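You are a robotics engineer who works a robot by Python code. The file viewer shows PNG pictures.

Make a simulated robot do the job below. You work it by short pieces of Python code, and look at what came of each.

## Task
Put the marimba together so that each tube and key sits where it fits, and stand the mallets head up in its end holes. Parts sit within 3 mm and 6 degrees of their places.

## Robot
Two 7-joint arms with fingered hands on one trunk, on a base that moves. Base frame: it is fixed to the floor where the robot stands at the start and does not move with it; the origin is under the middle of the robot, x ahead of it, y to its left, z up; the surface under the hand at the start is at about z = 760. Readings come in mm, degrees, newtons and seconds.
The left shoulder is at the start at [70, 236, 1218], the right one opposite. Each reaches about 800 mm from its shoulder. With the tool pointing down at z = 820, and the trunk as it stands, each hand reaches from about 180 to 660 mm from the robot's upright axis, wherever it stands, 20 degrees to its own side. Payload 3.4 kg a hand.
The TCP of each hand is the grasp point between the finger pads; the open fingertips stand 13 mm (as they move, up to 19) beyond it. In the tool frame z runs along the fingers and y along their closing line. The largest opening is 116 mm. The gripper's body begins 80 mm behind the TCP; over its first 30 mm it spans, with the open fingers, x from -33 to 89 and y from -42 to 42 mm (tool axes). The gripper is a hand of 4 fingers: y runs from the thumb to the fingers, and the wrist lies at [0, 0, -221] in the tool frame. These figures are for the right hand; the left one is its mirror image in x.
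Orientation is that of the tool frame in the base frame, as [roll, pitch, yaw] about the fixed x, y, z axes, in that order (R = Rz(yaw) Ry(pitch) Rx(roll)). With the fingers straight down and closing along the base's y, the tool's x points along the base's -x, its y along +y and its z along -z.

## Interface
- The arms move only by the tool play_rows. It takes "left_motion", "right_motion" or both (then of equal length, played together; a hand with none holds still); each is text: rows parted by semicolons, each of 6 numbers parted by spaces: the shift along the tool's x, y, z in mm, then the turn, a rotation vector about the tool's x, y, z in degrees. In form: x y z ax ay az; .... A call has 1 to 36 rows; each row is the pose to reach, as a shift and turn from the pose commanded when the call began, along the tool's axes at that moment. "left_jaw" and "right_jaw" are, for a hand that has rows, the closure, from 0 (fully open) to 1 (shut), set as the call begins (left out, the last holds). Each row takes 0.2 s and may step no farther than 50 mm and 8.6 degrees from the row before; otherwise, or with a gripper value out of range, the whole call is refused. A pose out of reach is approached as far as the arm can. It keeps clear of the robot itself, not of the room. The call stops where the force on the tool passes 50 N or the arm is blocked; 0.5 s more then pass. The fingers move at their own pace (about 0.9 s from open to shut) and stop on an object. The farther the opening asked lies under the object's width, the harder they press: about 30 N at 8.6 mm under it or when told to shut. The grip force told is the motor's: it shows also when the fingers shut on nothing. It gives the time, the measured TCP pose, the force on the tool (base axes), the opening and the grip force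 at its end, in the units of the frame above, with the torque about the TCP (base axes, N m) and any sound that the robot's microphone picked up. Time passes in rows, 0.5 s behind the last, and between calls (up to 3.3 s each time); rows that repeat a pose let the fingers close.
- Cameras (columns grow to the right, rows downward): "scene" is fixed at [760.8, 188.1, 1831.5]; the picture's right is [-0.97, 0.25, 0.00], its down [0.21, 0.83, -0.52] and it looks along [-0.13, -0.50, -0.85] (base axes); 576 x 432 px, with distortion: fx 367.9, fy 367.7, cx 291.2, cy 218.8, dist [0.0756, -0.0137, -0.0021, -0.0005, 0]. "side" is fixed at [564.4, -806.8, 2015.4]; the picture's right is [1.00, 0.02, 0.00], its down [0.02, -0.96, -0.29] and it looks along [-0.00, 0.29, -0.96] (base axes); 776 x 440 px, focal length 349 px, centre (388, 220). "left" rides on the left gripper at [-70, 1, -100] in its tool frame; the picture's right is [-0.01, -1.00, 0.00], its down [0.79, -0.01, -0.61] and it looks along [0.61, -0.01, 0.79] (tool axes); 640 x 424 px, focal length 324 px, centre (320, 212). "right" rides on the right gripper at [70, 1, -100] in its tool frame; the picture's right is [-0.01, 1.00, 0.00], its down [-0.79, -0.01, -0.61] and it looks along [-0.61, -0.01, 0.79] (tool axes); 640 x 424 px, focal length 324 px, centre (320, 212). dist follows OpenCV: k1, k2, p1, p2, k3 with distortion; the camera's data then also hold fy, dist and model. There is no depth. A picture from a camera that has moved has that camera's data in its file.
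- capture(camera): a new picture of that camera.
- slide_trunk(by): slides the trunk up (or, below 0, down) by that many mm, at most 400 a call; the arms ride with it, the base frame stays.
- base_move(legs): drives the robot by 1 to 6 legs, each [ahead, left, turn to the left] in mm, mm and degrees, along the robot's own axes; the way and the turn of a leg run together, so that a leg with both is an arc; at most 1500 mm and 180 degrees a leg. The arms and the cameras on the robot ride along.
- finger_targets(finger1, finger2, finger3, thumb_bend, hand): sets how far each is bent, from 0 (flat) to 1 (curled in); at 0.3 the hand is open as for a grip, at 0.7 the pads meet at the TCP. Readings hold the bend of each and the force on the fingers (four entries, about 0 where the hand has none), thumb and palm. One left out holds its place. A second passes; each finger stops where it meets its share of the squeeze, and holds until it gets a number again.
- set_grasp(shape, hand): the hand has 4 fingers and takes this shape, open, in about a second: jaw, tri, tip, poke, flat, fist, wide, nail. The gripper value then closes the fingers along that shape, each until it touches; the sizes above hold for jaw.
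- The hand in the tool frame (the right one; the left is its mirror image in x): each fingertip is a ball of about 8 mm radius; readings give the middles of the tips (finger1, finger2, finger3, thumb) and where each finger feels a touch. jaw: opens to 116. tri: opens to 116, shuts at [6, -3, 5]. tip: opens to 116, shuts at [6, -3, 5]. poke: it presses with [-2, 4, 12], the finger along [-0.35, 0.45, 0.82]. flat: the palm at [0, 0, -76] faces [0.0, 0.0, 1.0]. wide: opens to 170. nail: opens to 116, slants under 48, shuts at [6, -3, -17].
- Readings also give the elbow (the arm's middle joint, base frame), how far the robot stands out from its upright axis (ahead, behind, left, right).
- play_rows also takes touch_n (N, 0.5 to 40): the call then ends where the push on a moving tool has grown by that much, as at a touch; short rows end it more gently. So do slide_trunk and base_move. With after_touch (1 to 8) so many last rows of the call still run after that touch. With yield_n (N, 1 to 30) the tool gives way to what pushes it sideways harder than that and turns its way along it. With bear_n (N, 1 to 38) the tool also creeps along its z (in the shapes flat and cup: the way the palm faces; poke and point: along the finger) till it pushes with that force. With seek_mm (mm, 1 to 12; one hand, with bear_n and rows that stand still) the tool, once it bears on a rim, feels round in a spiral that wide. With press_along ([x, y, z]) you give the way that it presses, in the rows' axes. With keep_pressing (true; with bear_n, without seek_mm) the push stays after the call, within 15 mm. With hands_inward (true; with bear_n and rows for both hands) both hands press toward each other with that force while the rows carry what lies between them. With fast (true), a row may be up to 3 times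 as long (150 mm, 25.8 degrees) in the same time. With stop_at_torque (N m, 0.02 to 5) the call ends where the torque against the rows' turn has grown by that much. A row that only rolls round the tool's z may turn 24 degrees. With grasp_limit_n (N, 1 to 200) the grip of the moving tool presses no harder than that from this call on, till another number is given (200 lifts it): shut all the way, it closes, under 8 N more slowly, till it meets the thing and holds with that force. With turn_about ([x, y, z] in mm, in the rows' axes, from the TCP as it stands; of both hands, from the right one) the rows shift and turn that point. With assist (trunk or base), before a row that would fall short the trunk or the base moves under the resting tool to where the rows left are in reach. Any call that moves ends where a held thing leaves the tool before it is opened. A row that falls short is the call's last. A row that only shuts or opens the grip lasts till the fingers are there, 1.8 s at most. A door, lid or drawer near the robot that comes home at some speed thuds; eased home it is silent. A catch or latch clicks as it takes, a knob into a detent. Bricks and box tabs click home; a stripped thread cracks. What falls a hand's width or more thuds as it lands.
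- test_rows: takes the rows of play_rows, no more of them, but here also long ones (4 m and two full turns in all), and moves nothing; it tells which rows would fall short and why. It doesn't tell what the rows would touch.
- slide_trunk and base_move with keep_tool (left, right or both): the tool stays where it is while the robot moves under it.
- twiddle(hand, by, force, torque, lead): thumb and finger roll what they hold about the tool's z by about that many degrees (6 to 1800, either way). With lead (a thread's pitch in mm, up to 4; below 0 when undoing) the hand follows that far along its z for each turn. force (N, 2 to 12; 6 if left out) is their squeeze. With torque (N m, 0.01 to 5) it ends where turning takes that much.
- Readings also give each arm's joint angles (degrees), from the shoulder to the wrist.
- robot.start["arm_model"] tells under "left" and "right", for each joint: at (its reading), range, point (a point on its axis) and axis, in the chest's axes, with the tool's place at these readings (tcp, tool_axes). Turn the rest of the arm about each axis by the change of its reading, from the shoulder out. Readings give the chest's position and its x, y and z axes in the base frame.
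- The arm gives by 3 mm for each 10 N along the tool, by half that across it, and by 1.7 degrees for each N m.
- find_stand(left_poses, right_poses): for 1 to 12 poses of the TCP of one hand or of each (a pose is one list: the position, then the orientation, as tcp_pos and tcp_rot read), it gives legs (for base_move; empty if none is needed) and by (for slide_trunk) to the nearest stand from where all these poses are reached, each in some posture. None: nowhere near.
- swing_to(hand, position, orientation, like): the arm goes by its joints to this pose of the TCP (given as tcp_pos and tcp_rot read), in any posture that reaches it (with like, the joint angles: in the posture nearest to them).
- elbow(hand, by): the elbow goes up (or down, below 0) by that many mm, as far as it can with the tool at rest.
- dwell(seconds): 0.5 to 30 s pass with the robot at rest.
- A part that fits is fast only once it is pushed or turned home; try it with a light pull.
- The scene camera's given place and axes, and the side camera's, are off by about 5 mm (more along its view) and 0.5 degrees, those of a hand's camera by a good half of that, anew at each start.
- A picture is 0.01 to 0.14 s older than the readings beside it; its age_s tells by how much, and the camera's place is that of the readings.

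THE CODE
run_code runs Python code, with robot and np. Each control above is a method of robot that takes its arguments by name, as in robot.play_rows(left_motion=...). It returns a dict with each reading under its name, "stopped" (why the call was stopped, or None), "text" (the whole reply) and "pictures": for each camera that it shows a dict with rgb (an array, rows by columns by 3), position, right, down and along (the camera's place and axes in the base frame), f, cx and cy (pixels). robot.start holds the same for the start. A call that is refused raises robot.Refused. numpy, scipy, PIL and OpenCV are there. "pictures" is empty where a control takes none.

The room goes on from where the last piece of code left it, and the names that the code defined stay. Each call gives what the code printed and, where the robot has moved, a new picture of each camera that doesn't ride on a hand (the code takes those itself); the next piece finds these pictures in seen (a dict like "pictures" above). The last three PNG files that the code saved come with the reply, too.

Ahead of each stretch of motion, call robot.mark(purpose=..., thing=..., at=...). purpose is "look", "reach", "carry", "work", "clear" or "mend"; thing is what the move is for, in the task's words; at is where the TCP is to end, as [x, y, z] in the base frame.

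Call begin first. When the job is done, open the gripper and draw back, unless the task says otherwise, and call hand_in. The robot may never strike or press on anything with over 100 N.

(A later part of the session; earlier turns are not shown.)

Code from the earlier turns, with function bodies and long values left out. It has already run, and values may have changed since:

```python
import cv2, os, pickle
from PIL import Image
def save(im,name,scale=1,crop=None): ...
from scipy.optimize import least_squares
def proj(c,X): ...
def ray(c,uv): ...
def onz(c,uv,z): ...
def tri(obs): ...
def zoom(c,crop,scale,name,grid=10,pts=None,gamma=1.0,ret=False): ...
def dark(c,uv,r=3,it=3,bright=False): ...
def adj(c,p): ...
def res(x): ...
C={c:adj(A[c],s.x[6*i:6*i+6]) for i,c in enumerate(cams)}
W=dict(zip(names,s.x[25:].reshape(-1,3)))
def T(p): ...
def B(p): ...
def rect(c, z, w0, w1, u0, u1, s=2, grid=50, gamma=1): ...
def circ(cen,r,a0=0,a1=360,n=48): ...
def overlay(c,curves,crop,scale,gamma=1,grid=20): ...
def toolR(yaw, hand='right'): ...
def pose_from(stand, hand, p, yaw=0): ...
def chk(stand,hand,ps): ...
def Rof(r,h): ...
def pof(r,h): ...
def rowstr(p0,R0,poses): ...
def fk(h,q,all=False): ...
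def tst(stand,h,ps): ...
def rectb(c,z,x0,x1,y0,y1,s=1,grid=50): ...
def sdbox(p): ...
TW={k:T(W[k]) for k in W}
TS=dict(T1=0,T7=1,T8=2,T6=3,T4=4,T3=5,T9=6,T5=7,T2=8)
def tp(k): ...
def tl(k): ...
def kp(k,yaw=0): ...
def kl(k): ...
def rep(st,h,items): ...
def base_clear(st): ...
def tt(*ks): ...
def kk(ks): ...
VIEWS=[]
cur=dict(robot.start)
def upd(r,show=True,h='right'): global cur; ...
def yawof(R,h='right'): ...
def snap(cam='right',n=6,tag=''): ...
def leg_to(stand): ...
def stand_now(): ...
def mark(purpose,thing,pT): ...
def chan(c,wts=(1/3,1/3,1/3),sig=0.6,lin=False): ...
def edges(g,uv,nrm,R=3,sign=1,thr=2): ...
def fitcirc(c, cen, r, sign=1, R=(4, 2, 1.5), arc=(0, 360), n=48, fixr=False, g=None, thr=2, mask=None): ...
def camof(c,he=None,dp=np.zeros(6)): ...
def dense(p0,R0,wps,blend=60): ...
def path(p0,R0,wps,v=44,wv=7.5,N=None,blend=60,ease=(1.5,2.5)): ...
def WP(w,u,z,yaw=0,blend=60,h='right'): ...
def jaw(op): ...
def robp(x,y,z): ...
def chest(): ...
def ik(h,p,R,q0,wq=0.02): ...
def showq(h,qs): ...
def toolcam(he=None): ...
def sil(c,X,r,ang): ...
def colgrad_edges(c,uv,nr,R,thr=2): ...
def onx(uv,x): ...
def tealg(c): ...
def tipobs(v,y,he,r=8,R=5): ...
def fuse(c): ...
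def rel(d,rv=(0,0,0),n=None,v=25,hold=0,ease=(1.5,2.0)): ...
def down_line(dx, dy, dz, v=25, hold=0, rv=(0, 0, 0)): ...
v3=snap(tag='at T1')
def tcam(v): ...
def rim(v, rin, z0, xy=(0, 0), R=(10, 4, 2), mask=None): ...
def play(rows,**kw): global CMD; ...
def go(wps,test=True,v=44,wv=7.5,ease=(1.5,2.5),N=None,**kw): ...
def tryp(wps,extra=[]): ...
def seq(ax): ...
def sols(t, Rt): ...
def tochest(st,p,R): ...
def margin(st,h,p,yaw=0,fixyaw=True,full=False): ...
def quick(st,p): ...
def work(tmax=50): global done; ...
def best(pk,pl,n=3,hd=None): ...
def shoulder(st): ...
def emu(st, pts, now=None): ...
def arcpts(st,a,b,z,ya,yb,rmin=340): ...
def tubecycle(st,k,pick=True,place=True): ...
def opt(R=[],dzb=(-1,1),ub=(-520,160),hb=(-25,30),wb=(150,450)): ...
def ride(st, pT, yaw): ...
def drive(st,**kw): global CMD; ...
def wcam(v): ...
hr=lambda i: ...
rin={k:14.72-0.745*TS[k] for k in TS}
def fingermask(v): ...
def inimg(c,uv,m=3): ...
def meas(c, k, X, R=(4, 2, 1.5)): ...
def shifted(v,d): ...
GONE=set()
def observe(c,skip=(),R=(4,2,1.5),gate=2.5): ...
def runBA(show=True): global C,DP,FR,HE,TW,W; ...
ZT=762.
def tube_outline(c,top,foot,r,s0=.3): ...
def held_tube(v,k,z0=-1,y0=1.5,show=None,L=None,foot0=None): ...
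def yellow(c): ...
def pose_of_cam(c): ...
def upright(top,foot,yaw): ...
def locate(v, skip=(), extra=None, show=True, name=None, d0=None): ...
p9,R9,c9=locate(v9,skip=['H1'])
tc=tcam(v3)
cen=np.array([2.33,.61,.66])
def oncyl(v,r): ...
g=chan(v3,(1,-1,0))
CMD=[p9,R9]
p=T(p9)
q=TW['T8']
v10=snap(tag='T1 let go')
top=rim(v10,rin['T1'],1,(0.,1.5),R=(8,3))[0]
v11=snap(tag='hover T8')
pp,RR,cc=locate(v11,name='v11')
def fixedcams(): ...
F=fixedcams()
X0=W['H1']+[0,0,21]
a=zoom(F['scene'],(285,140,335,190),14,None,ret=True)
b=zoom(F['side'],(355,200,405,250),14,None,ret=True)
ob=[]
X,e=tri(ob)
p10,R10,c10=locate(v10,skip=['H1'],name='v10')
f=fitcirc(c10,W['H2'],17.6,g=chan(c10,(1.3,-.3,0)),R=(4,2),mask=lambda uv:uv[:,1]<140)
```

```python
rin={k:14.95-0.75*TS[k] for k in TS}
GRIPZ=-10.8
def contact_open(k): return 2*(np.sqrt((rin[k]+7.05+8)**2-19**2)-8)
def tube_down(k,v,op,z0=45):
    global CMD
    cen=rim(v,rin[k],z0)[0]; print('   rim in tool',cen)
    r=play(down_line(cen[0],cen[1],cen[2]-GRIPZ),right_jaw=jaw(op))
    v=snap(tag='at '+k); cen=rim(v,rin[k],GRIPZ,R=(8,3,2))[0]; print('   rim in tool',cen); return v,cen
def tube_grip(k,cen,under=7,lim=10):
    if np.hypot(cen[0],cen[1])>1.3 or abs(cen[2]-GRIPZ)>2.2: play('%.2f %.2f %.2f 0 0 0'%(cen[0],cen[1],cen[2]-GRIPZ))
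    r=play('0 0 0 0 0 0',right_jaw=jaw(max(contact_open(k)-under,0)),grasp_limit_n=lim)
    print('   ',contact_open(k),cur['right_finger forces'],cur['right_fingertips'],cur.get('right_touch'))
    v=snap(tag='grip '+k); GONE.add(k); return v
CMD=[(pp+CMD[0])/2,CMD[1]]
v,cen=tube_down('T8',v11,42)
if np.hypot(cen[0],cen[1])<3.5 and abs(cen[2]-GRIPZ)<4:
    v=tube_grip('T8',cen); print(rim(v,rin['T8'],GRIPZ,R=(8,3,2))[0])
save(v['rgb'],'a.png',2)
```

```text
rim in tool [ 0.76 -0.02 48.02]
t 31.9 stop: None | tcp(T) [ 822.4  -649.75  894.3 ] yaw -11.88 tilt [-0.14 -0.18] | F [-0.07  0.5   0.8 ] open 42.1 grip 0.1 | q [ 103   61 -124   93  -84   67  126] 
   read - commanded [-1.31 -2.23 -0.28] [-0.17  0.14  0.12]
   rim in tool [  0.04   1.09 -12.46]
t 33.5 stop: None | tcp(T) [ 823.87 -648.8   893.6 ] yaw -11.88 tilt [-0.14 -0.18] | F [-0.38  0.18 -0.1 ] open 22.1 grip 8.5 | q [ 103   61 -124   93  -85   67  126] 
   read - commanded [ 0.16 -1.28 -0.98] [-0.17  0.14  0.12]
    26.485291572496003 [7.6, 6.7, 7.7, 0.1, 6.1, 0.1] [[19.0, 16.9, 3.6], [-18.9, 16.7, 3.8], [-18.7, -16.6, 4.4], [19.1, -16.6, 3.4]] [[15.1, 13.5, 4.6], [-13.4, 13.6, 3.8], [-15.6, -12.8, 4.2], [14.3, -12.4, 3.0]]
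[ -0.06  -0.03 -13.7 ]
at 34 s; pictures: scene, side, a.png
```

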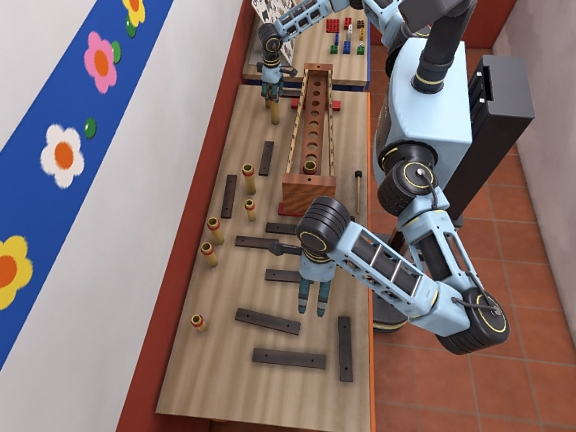

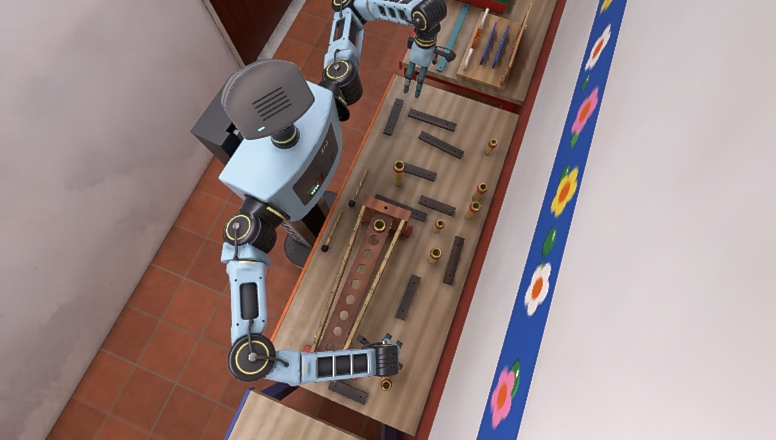

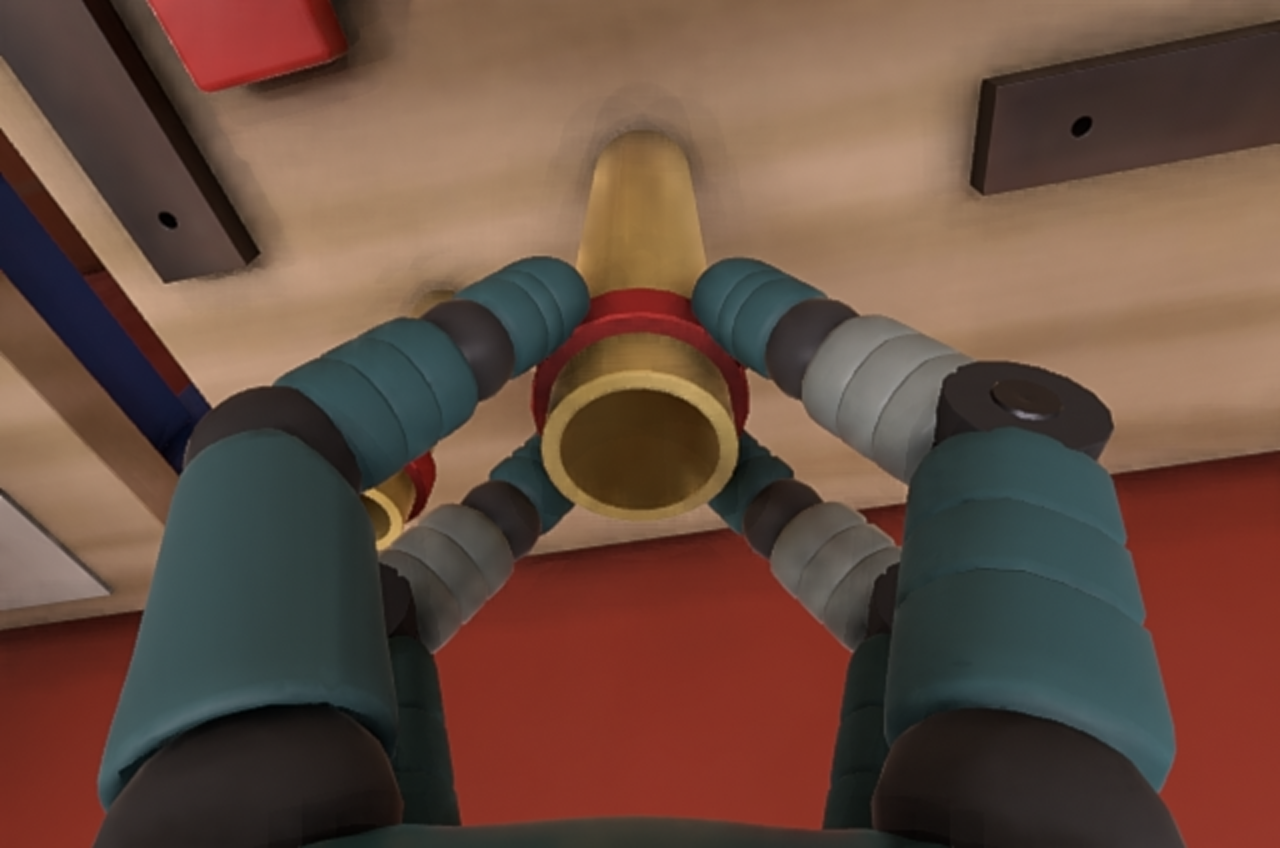

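```python
def hole(k): return W['H%d'%(TS[k]+1)]
def tube_align(k,show='a.png',foot0=None,name=None,z0=GRIPZ):
    v=snap(tag=k+' over hole'); top,foot,rt=held_tube(v,k,z0=z0,y0=0,foot0=foot0)
    p,R,c=locate(v,skip=['H%d'%(TS[k]+1)],name=name)
    e=T(p+R@foot-hole(k)); print('   foot - hole',e,'top - hole',T(p+R@top-hole(k)))
    if show:
        cc=tcam(v); a=overlay(cc,[tube_outline(cc,top,foot,rt),(circ(hole(k),rt+.75,n=36)-p)@R],(240,0,400,212),4,grid=20)
        Image.fromarray(np.hstack([a,cv2.resize(v['rgb'],None,fx=2,fy=2,interpolation=cv2.INTER_CUBIC)])).save(show)
    return dict(top=top,foot=foot,p=p,R=R,e=e,v=v)
top,foot,rt=held_tube(v,'T8',z0=-13.7,y0=0)
p=T(CMD[0]); Rt=upright(top,foot,0); pt=hole('T8')+[0,0,7]-Rt@foot; h_=T(pt); zc=985+foot[2]
mark('carry','third tube',[h_[0],h_[1],930])
r=go([WP(p[0],p[1],p[2]+110,-12,70),WP(800,-500,zc+10,-5,70),(B([h_[0],h_[1],zc+10]),Rt,35),(pt,Rt)],ease=(1.5,4))
al=tube_align('T8',foot0=foot[:2],z0=top[2],name='v12'); print(cur['right_finger forces'],cur['right_fingertips'])
```

```text
top [ -0.06  -0.03 -13.7 ] foot [  0.61   0.22 131.23] r 16.59 n 38 res 0.15
t 38.1 stop: None | tcp(T) [ 665.05 -392.66 1055.4 ] yaw 0.42 tilt [ 0.2 -0.2] | F [-0.07 -0.98 -0.4 ] open 22.1 grip 7.8 | q [ 124   45 -108  136  -68   78  170] 
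   read - commanded [-0.2  -0.47 -1.74] [-0.1   0.07  0.42]
top [  0.46  -0.26 -14.36] foot [ -1.53   1.35 130.57] r 16.71 n 35 res 0.11
   located [ 664.93 -392.28 1055.  ] vs readings [ 0.09  0.36 -0.33] [ 0.01  0.07 -0.04] ['KG2', 'E1', 'T3', 'T9', 'H2', 'H4', 'H5', 'H6', 'H7'] rms 0.14
   foot - hole [1.16 0.84 5.52] top - hole [ -0.77  -0.31 150.45]
[5.7, 5.6, 6.3, 0.0, 5.7, 0.0] [[19.0, 16.9, 3.6], [-18.2, 16.2, 4.4], [-18.7, -16.6, 4.4], [19.3, -17.6, 4.0]]
at 38 s; pictures: scene, side, a.png
```

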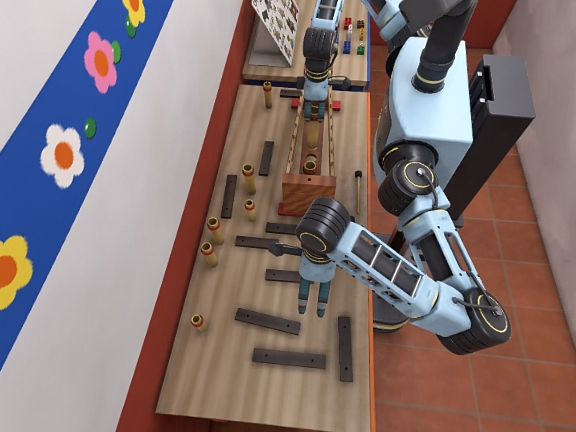

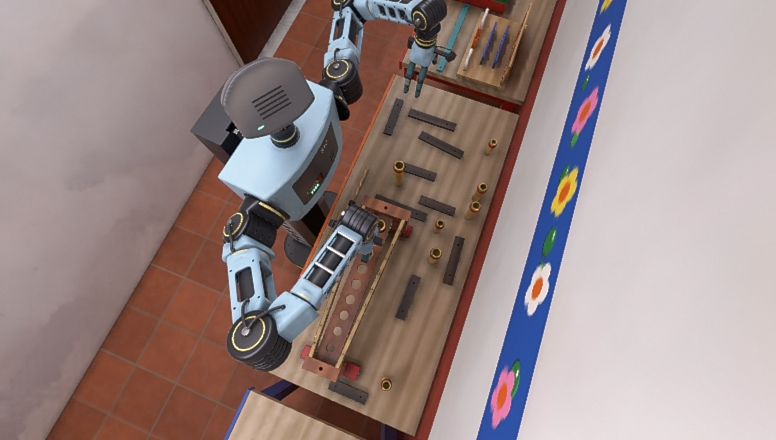

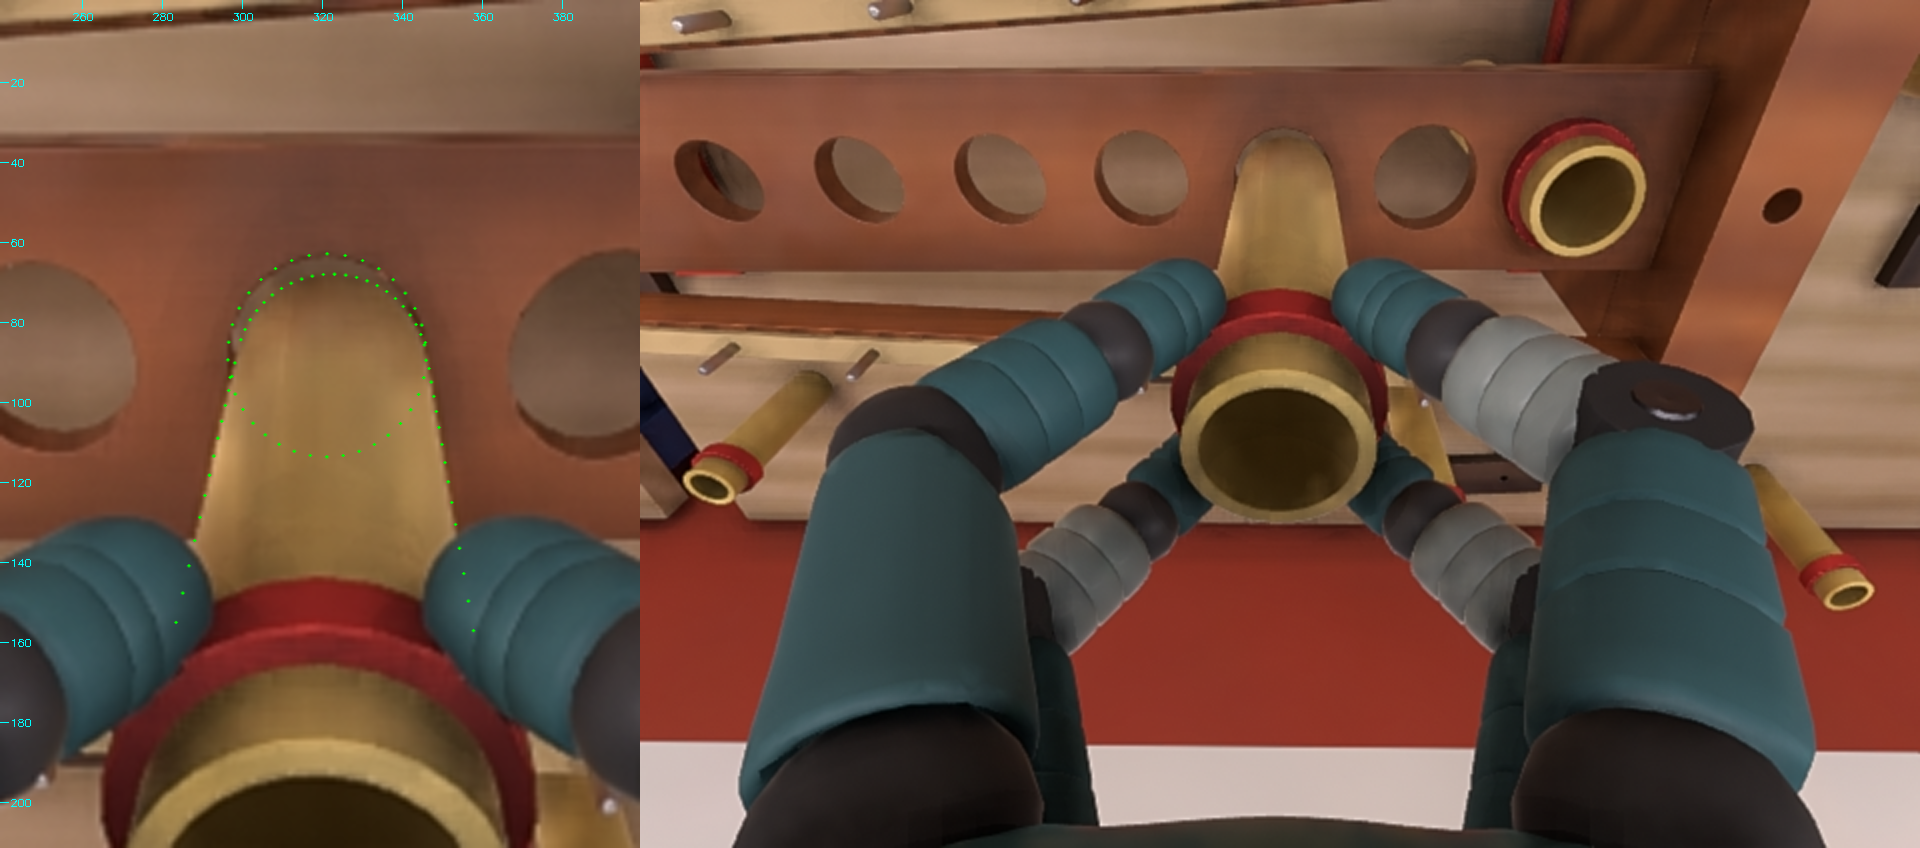

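```python
def tube_correct(k,al,yaw,h=2.8,**kw):
    global CMD
    CMD=[al['p'],al['R']]
    Rt=upright(al['top'],al['foot'],yaw); pt=hole(k)+[0,0,h]-Rt@al['foot']
    play(rowstr(CMD[0],CMD[1],[(pt,Rt)]*2))
    return tube_align(k,foot0=al['foot'][:2],z0=al['top'][2],**kw)
def tube_enter(k,al):
    global CMD
    CMD=[al['p'],al['R']]; d=-B([al['e'][0],al['e'][1],0]); h=al['e'][2]
    r=play(rowstr(CMD[0],CMD[1],[(CMD[0]+d+[0,0,-z],CMD[1]) for z in (h*.3,h+1,h+5,h+9)]),touch_n=2.5)
    v=snap(tag=k+' entering'); top=rim(v,rin[k],al['top'][2],al['top'][:2],R=(6,3,2))[0]; print('   top in tool',top,'was',al['top'])
    return (not r['stopped']) and abs(top[2]-al['top'][2])<2,v
def tube_seat(k,al,yaw):
    # down till the fingertips are 1.5 mm over the board or the collar on it
    Rt=upright(al['top'],al['foot'],yaw); ps=hole(k)+[0,0,max(22.5,13.5-al['top'][2])]-Rt@al['top']
    dz=CMD[0][2]-ps[2]
    return go([(ps+[0,0,dz*.75],Rt,15),(ps,Rt)],v=18,ease=(1.5,3))
al=tube_correct('T8',al,0)
if np.hypot(*al['e'][:2])<1.2:
    ok,v=tube_enter('T8',al); zoom(v,(200,0,440,250),4,'b.png',grid=20)
```

```text
t 39.1 stop: None | tcp(T) [ 665.53 -391.32 1053.5 ] yaw -0.18 tilt [-0.5 -0.8] | F [-0.17 -1.02 -0.2 ] open 21.1 grip 5.5 | q [ 124   44 -108  136  -68   78  171] 
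   read - commanded [0.02 0.76 1.21] [-0.16 -0.29 -0.18]
top [  0.45   0.01 -14.1 ] foot [ -1.97   0.75 130.82] r 16.76 n 37 res 0.13
Traceback (most recent call last):
  File "code33", line 14, in locate
    o=observe(camof(base,None,x),skip,R_,gate)
  File "code31", line 44, in observe
    m=meas(c,k,W[k],R)
  File "code31", line 16, in meas
    n=dark(c,uv,r=r+1,it=4); n=dark(c,n,r=r,it=3); g=c['rgb'].astype(float).mean(2)
                               ~~~~^^^^^^^^^^^^^^
  File "code4", line 12, in dark
    bg=np.median(w[(d>r-0.7)&(d<r+0.7)])
                 ~^^^^^^^^^^^^^^^^^^^^^
IndexError: boolean index did not match indexed array along axis 1; size of axis is 0 but size of corresponding boolean axis is 13
at 39 s; pictures: scene, side
```

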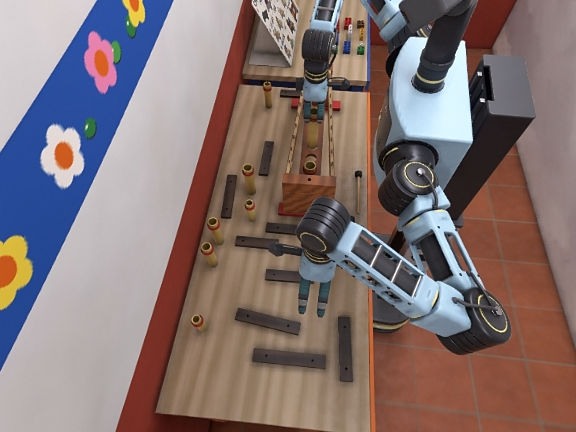

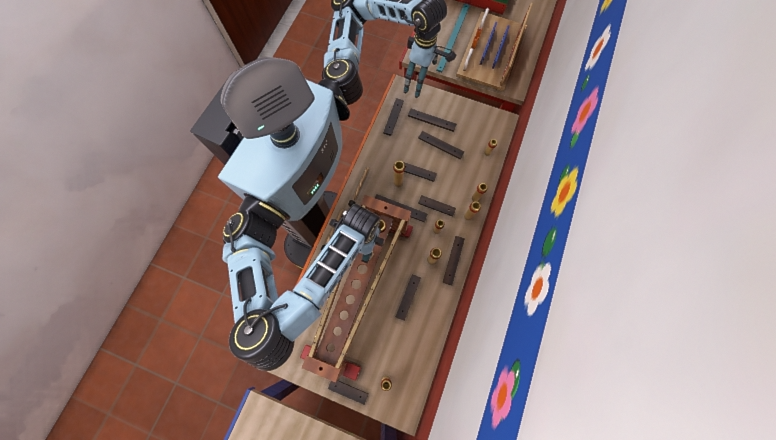

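```python
_meas=meas
def meas(c,k,X,R=(4,2,1.5)):
    try:
        if k[0]=='S':   # a tube seated in its hole
            uv=proj(c,X)
            if (X-c['position'])@c['along']<30 or not inimg(c,uv): return None
            f=fitcirc(c,X,rin['T'+k[1]],R=R,thr=3)
            return None if f is None or f['n']<36 or f['rms']>.22 or abs(f['r']-rin['T'+k[1]])>.9 else f['uv']
        return _meas(c,k,X,R)
    except Exception: return None
GONE.add('H1')
al=tube_align('T8',foot0=al['foot'][:2],z0=al['top'][2]); print(cur['right_finger forces'],cur['right_fingertips'])
```

```text
top [  0.45   0.01 -14.1 ] foot [ -1.54   0.78 130.82] r 16.70 n 36 res 0.12
   located [ 665.95 -391.91 1052.49] vs readings [ 0.46 -0.35 -0.69] [-0.02  0.01  0.  ] ['KG2', 'E1', 'T3', 'T9', 'H2', 'H4', 'H5', 'H6', 'H7'] rms 0.16
   foot - hole [ 0.99 -0.71  2.75] top - hole [  0.39   0.49 147.69]
[5.2, 4.6, 6.1, 0.0, 4.6, 0.0] [[19.0, 16.9, 3.6], [-19.1, 17.9, 4.1], [-18.7, -16.6, 4.4], [19.3, -17.6, 4.0]]
at 39 s; pictures: a.png
```

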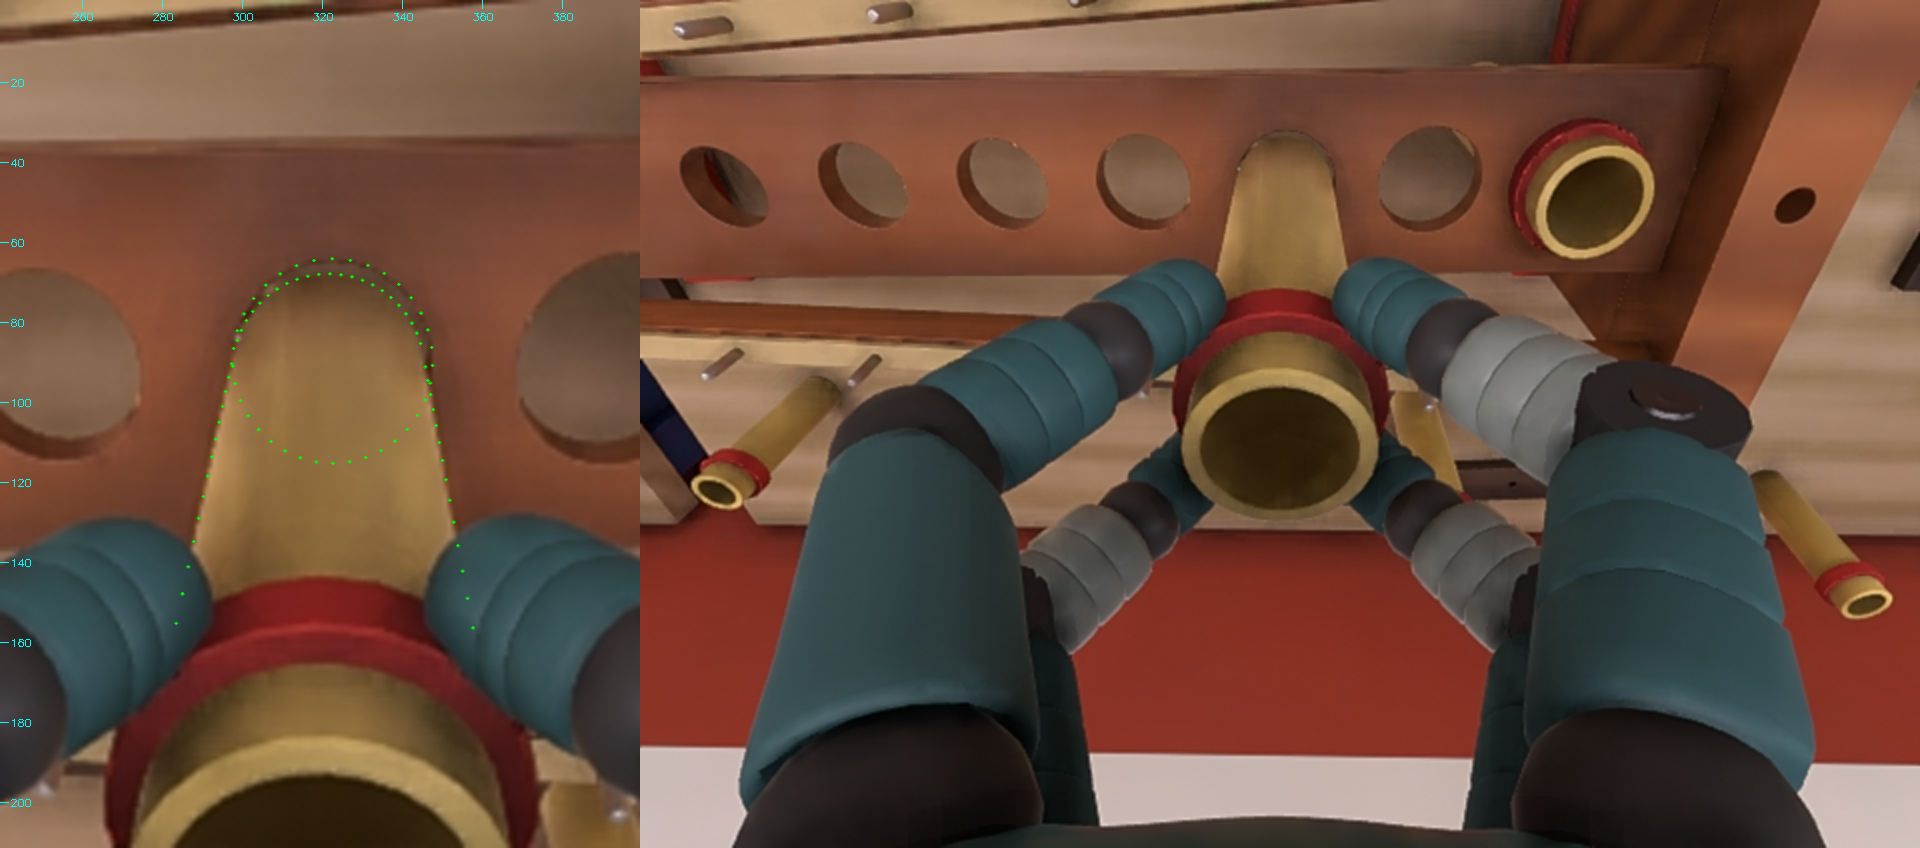

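```python
ok,v=tube_enter('T8',al); zoom(v,(200,0,440,250),4,'b.png',grid=20); print(ok,cur['right_finger forces'])
if ok:
    r=tube_seat('T8',al,6)
    v=snap(tag='T8 seated'); save(v['rgb'],'a.png',2); pp,RR,cc=locate(v,skip=['H3']); top=rim(v,rin['T8'],al['top'][2],R=(8,3,2))[0]; print(top,T(pp+RR@top-hole('T8')))
```

```text
t 40.6 stop: None | tcp(T) [ 665.27 -391.2  1042.2 ] yaw -0.18 tilt [-0.4 -0.8] | F [0.09 0.35 0.6 ] open 20.6 grip 4.8 | q [ 123   44 -110  136  -70   77  172] 
   read - commanded [ 0.3  -0.01  1.46] [-0.02 -0.15 -0.06]
   top in tool [  0.58   0.01 -14.07] was [  0.45   0.01 -14.1 ]
True [6.2, 5.6, 7.0, 0.0, 5.5, 0.1]
t 43.0 stop: None | tcp(T) [ 665.64 -392.24  933.7 ] yaw 6.02 tilt [-0.77 -0.28] | F [0.47 0.17 3.7 ] open 22.0 grip 9.2 | q [ 109   39 -122  135  -92   66  172] 
   read - commanded [0.13 0.02 1.3 ] [0.1  0.02 0.02]
   located [ 665.42 -392.4   932.32] vs readings [ 0.22  0.44 -0.6 ] [ 0.04 -0.04 -0.06] ['T6', 'H5'] rms 0.08
[  0.64  -0.06 -14.67] [-0.27 -0.28 28.09]
at 43 s; pictures: scene, side, b.png, a.png
```

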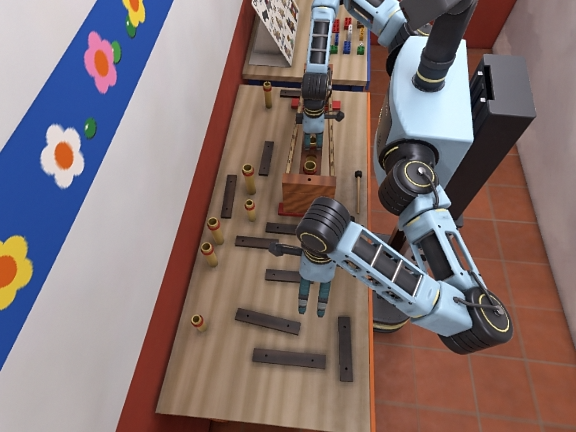

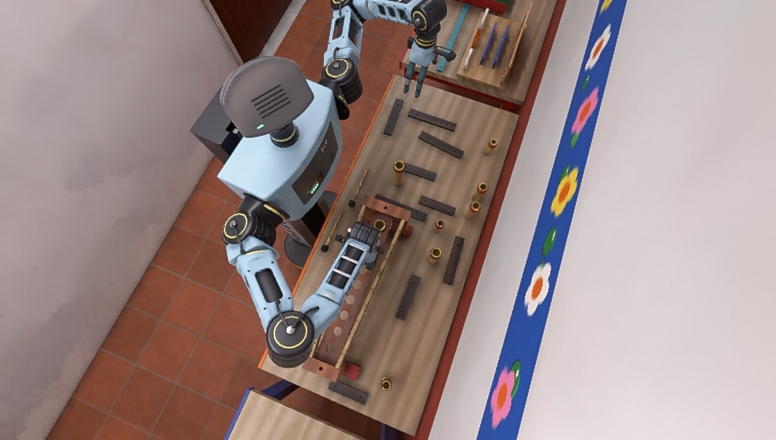

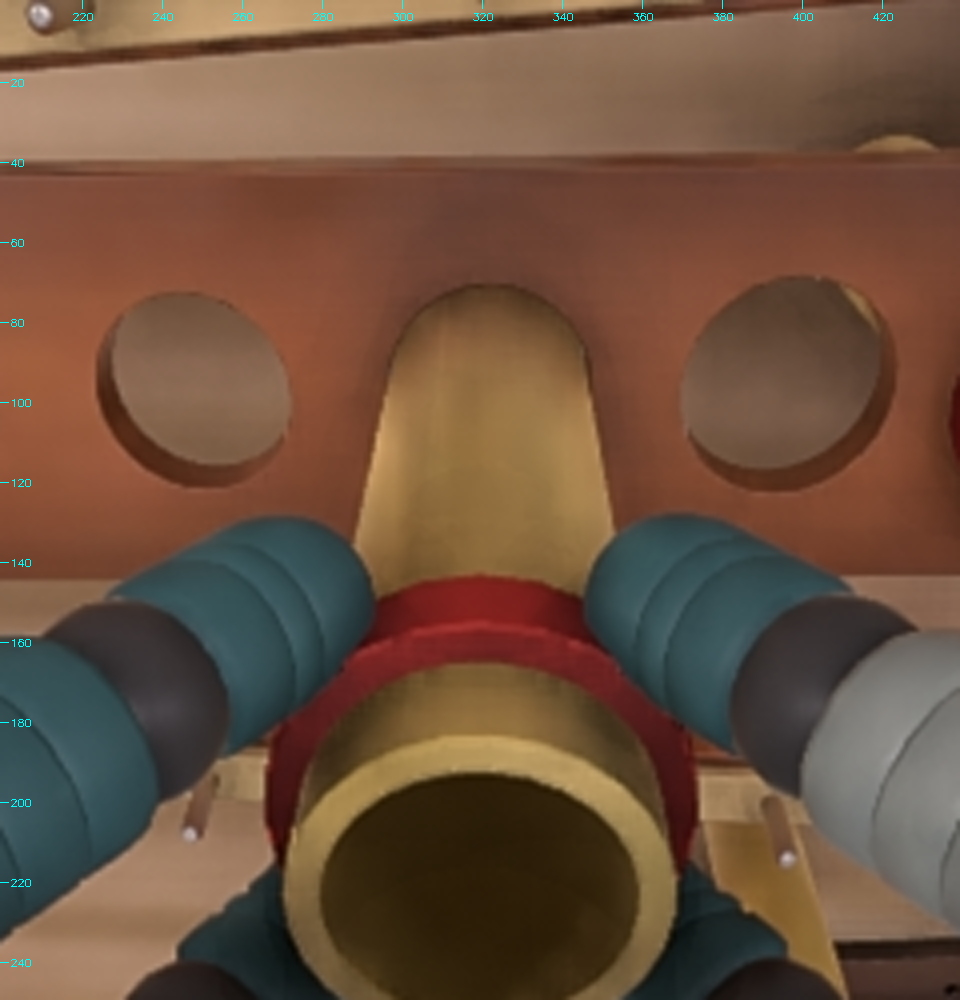

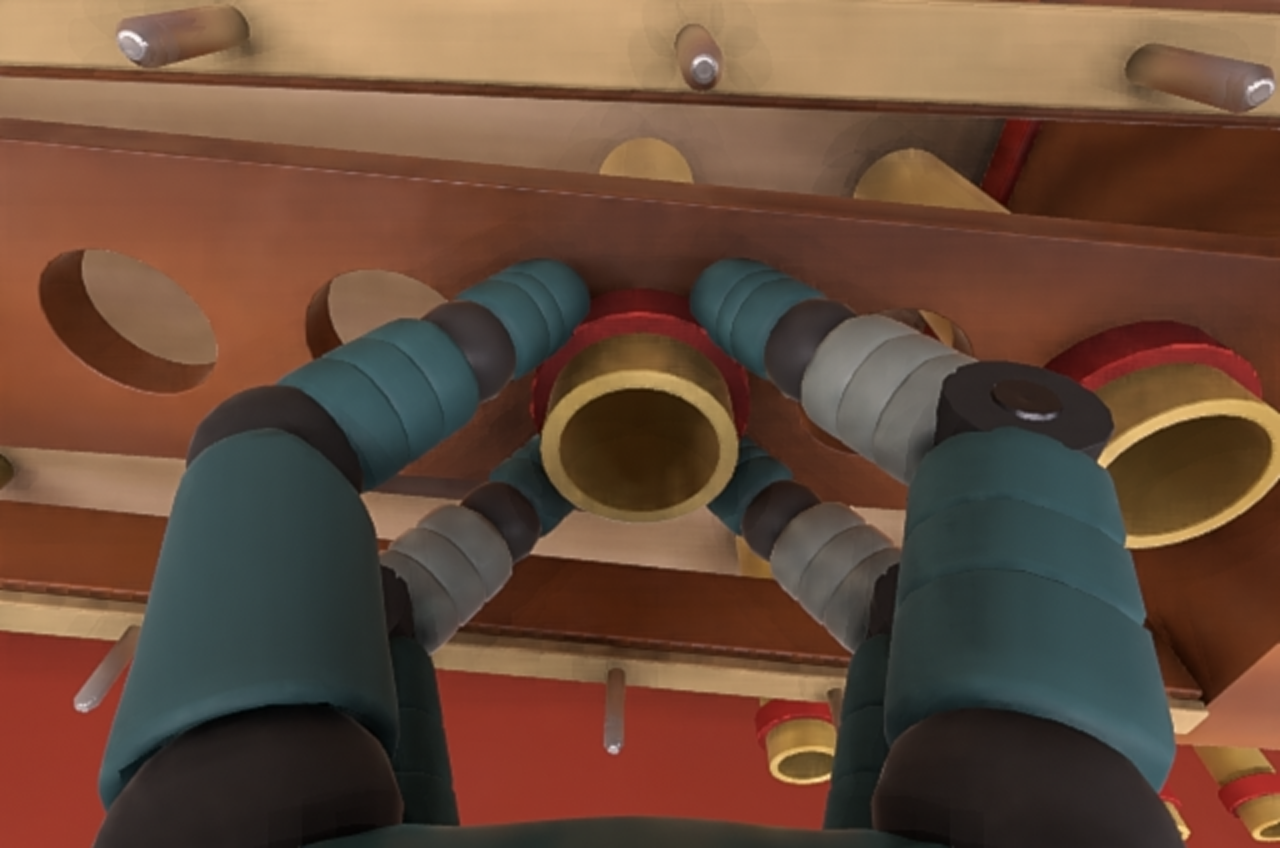

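```python
GRIPZ=-8.8
def leave_to(k_old,name_old,wps,op,**kw):
    # open, rise, and flow on to the next hover pose
    p=T(CMD[0]); mark('clear',name_old,[p[0],p[1],p[2]+2])
    play(rowstr(CMD[0],CMD[1],[(CMD[0]+[0,0,1.0],CMD[1])]),right_jaw=jaw(op))
    v=snap(tag=k_old+' let go'); 
    try:
        pp,RR,cc=locate(v,skip=['H%d'%(TS[k_old]+1)],show=False); top=rim(v,rin[k_old],-7,R=(10,3,2))[0]; print('   released: top - hole',T(pp+RR@top-hole(k_old)))
    except Exception as e: print('   release check failed',e)
    GONE.add('H%d'%(TS[k_old]+1)); return v
def hover_tube(k,name,via,yaw,h=45):
    q=TW[k]; p=T(CMD[0]); mark('reach',name,q)
    r=go([WP(p[0],p[1],1005,yawof(CMD[1]),45)]+via+[WP(q[0],q[1],max(q[2]+h+55,1000),yaw,50),WP(q[0],q[1],q[2]+h,yaw)],ease=(1.5,3.5))
    if r is None: return None
    v=snap(tag='hover '+k); save(v['rgb'],'a.png',2); pp,RR,cc=locate(v); print('   rim',rim(v,rin[k],h)[0],'map',RR.T@(W[k]-pp)); return v
v=leave_to('T8','third tube',None,34); save(v['rgb'],'b.png',1.5)
vh=hover_tube('T9','seventh tube',[WP(770,-570,1025,-5,100)],-20)
```

```text
t 44.9 stop: None | tcp(T) [ 665.74 -392.52  933.8 ] yaw 5.82 tilt [-0.79 -0.18] | F [ 0.99 -0.39 -0.2 ] open 32.8 grip 0.0 | q [ 109   39 -122  135  -92   66  171] 
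   read - commanded [ 0.23 -0.26  0.4 ] [ 0.2   0.03 -0.18]
   released: top - hole [-0.52 -0.43 22.49]
t 48.4 stop: None | tcp(T) [ 857.87 -736.26  916.7 ] yaw -20.08 tilt [-0.13 -0.06] | F [-0.29 -0.96  0.6 ] open 34.3 grip 0.1 | q [ 100   58 -122   71  -76   70  114] 
   read - commanded [-0.39 -1.34  0.12] [-0.06  0.13 -0.08]
   located [ 857.48 -736.23  917.21] vs readings [0.08 1.15 0.75] [-0.11  0.    0.06] ['KI1', 'T9'] rms 0.34
   rim [-1.01  1.47 46.72] map [-0.38  1.66 45.62]
at 48 s; pictures: scene, side, b.png, a.png
```

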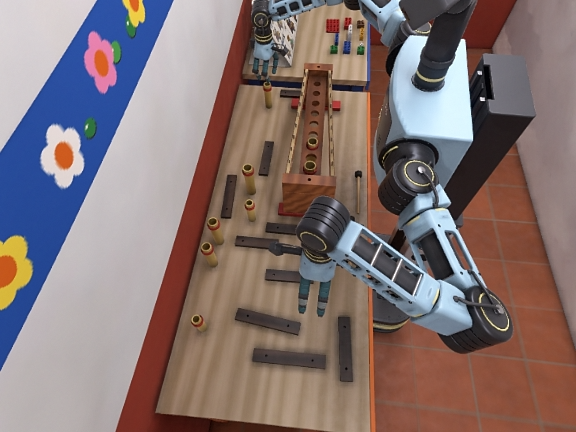

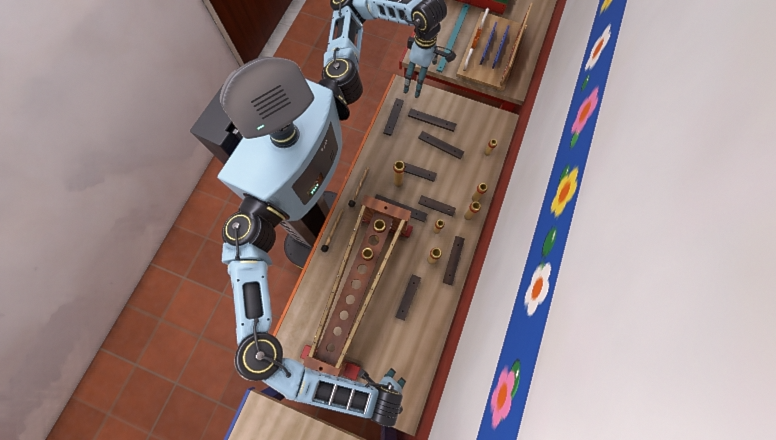

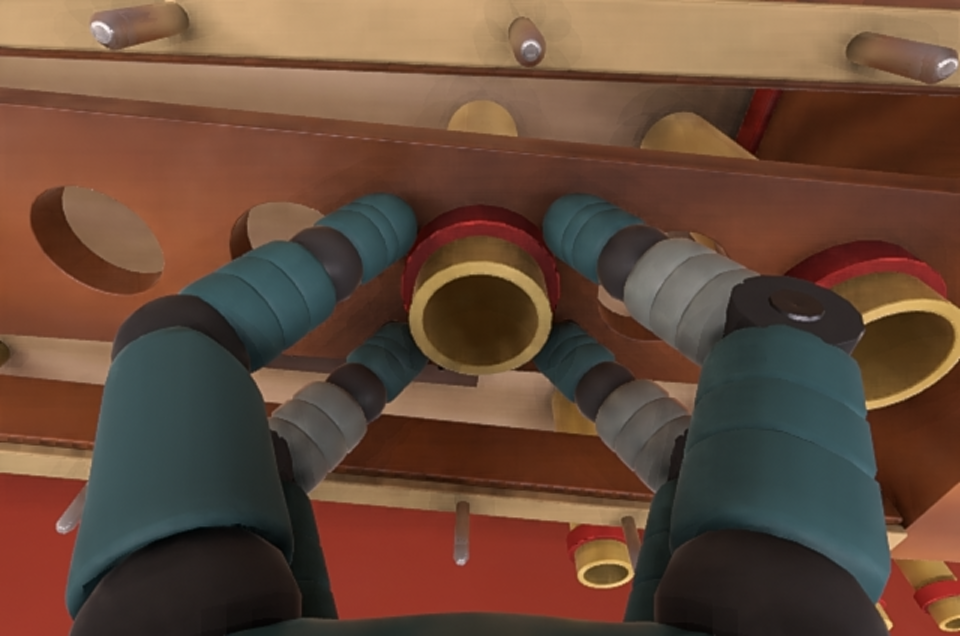

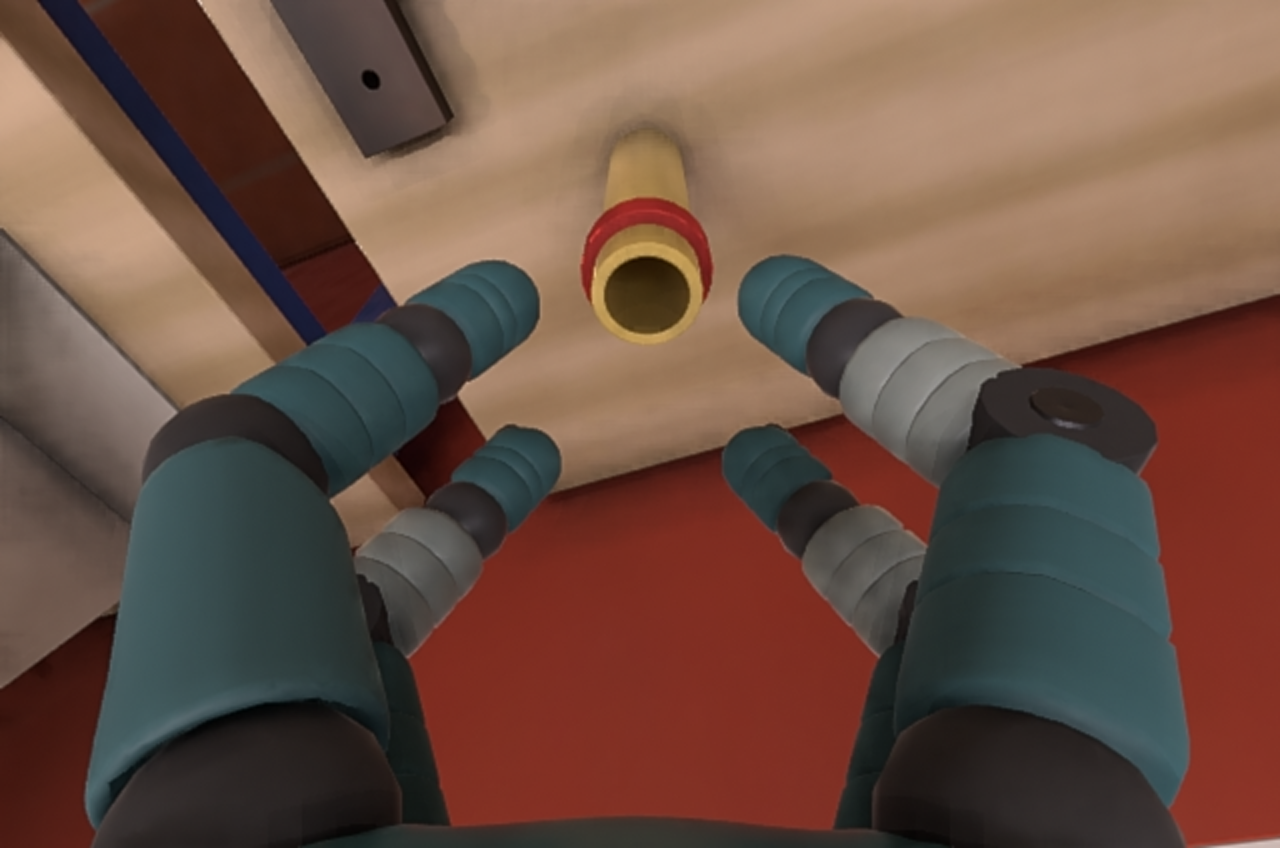

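```python
def tube_down(k,v,op=None,z0=45):
    cen=rim(v,rin[k],z0)[0]
    Pp=path(np.zeros(3),np.eye(3),[(np.array([cen[0],cen[1],(cen[2]-GRIPZ)*.45]),np.eye(3),15),(np.array([cen[0],cen[1],cen[2]-GRIPZ]),np.eye(3))],v=22,ease=(1.2,3))
    r=play(rowstr(np.zeros(3),np.eye(3),Pp),**({} if op is None else dict(right_jaw=jaw(op))))
    v=snap(tag='at '+k); cen=rim(v,rin[k],GRIPZ,R=(8,3,2))[0]; print('   rim in tool',cen); return v,cen
def pick_tube(k,vh,op=None,under=9):
    v,cen=tube_down(k,vh,op)
    if np.hypot(cen[0],cen[1])<3.5 and abs(cen[2]-GRIPZ)<4:
        v=tube_grip(k,cen,under); save(v['rgb'],'a.png',2)
        return held_tube(v,k,z0=GRIPZ-2,y0=0)
    save(v['rgb'],'a.png',2); print('NOT GRIPPED')
g9=pick_tube('T9',vh)
```

```text
t 50.6 stop: None | tcp(T) [ 858.85 -736.33  858.6 ] yaw -20.08 tilt [-0.03 -0.09] | F [-0.67  0.08  0.2 ] open 34.3 grip 0.1 | q [  92   54 -122   65  -75   63  112] 
   read - commanded [-0.86 -2.45 -2.46] [-0.09  0.04 -0.08]
   rim in tool [  0.26   0.22 -10.88]
t 51.7 stop: None | tcp(T) [ 858.78 -736.14  858.5 ] yaw -20.18 tilt [-0. -0.] | F [0.37 0.45 0.7 ] open 14.1 grip 9.9 | q [  92   54 -122   65  -75   63  112] 
   read - commanded [-0.93 -2.26 -2.56] [-0.    0.   -0.18]
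    18.0147027033899 [8.6, 8.8, 8.8, 0.1, 8.2, 0.1] [[19.1, 12.2, 4.0], [-18.6, 13.0, 3.5], [-19.2, -12.3, 4.3], [19.2, -12.1, 3.0]] [[13.3, 9.2, 3.6], [-15.7, 10.0, 3.3], [-14.7, -9.2, 3.4], [14.6, -8.9, 3.4]]
top [ -0.5    0.36 -11.76] foot [ 0.23  0.13 97.83] r 13.58 n 26 res 0.15
at 52 s; pictures: scene, side, a.png
```

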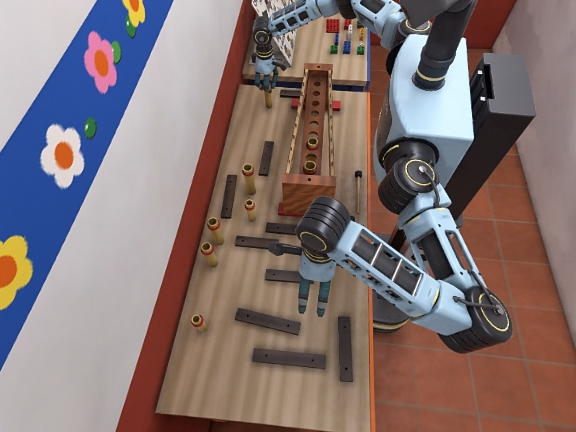

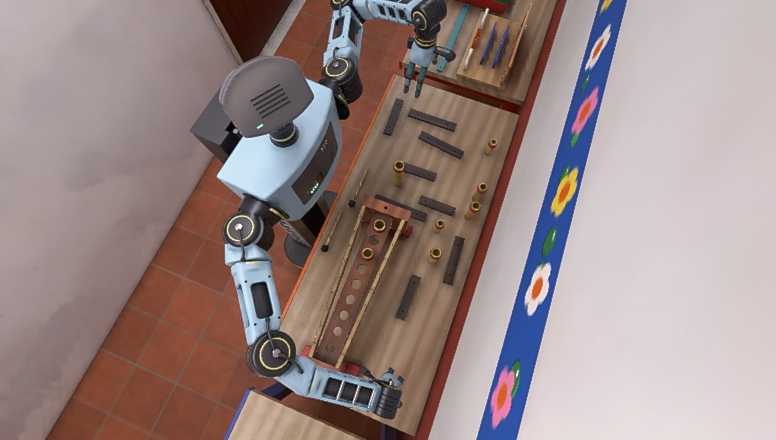

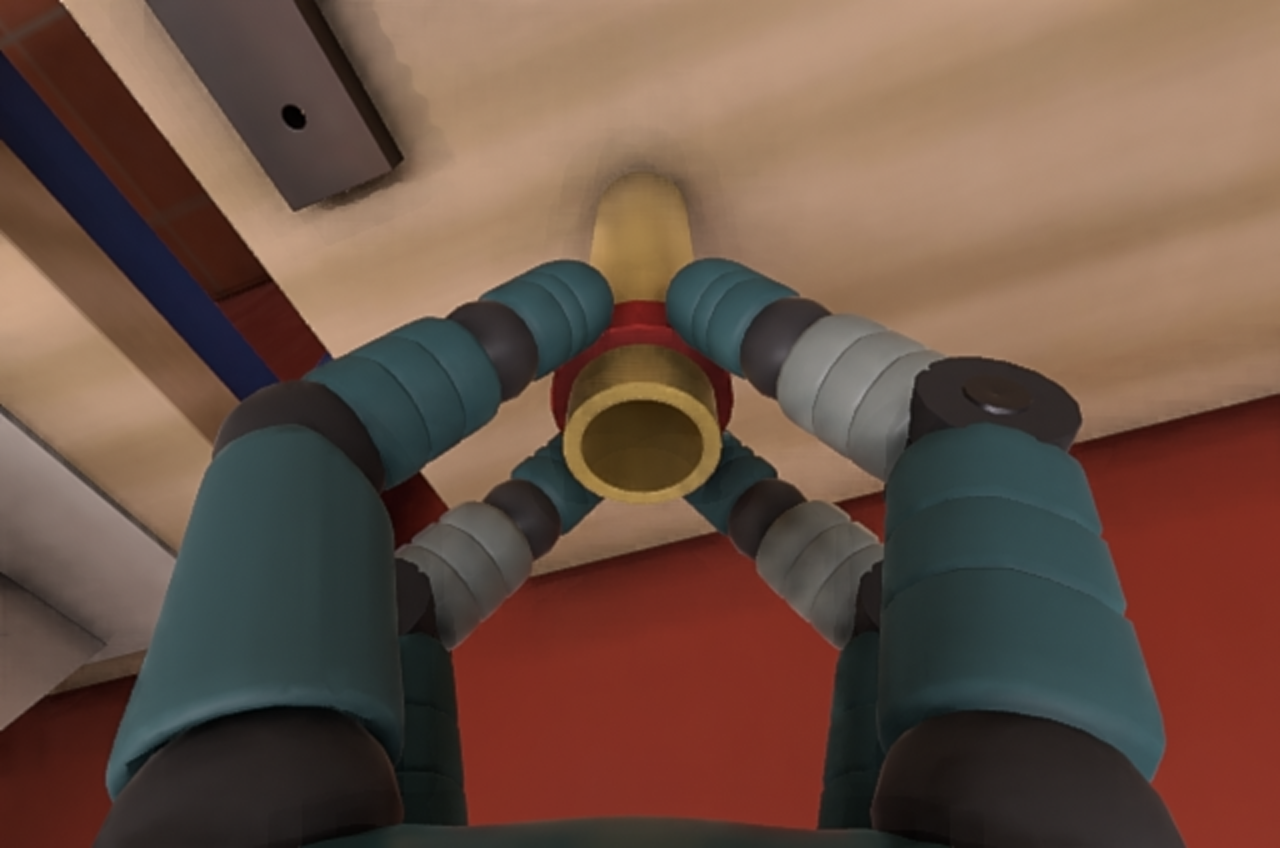

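```python
def held_tube(v,k,z0=-11,y0=0,show=None,L=None,foot0=None):
    c=tcam(v); L=(TW[k][2]-ZT) if L is None else L
    top,f=rim(v,rin[k],z0,(0,y0),R=(7,3,2))
    g=yellow(v); x=np.r_[top[:2] if foot0 is None else foot0,rin[k]+3.15,0]
    ft=lambda x:np.array([x[0],x[1],top[2]+L])
    s0=float(np.clip((45-top[2])/L,.3,.7))
    for Rr in (7,3,2):
        F=lambda x,dr=0:proj(c,tube_outline(c,top,ft(x),x[2]+dr,s0))
        uv=F(x); nr=F(x,.1)-uv; nr/=np.linalg.norm(nr,axis=1)[:,None]
        e,ok,b=edges(g,uv,nr,Rr,-1,2); ok&=uv[:,1]<127
        s=least_squares(lambda x:np.r_[((F(x)-e)*nr).sum(1)[ok],x[3],(x[2]-rin[k]-3.15)/.3],x,loss='cauchy',f_scale=.4); x=s.x
    print('   top',top,'foot',ft(x),'r %.2f n %d (arc %d) res %.2f'%(x[2],ok.sum(),ok[:23].sum(),np.median(np.abs(s.fun))))
    return top,ft(x),x[2]
def carry_tube(k,name,g,via,yaw=0,lift=90,h=7):
    top,foot,rt=g; p=T(CMD[0]); Rt=upright(top,foot,yaw); pt=hole(k)+[0,0,h]-Rt@foot; h_=T(pt); zc=992+foot[2]
    mark('carry',name,[h_[0],h_[1],933])
    r=go([WP(p[0],p[1],p[2]+lift,yawof(CMD[1]),60)]+[WP(a[0],a[1],zc,a[2],a[3]) for a in via]+[(B([h_[0],h_[1],zc]),Rt,35),(pt,Rt)],ease=(1.5,4))
    if r is None: return None
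    al=tube_align(k,foot0=foot[:2],z0=top[2]); print('   ',cur['right_finger forces']); return al
al=carry_tube('T9','seventh tube',g9,[(800,-680,-12,60)],0,lift=130)
```

```text
t 55.1 stop: None | tcp(T) [ 665.15 -593.93 1026.8 ] yaw -0.08 tilt [0.1 0.1] | F [ 0.06  0.13 -0.2 ] open 12.6 grip 9.5 | q [ 122   93 -115  138  -86   95  131] 
   read - commanded [ 0.17 -1.43  3.06] [-0.03  0.28 -0.08]
   top [ -0.82  -0.55 -11.82] foot [ 0.21  0.88 97.76] r 13.86 n 39 (arc 22) res 0.18
   located [ 665.3  -593.41 1024.72] vs readings [ 0.14  0.49 -0.96] [-0.01 -0.06 -0.01] ['E2', 'T6', 'H4', 'H5', 'H6', 'H8', 'H9'] rms 0.37
   foot - hole [ 0.01 -0.14  8.04] top - hole [  0.67  -1.84 117.63]
    [12.3, 10.4, 12.8, 0.0, 10.0, 0.0]
at 55 s; pictures: scene, side, a.png
```

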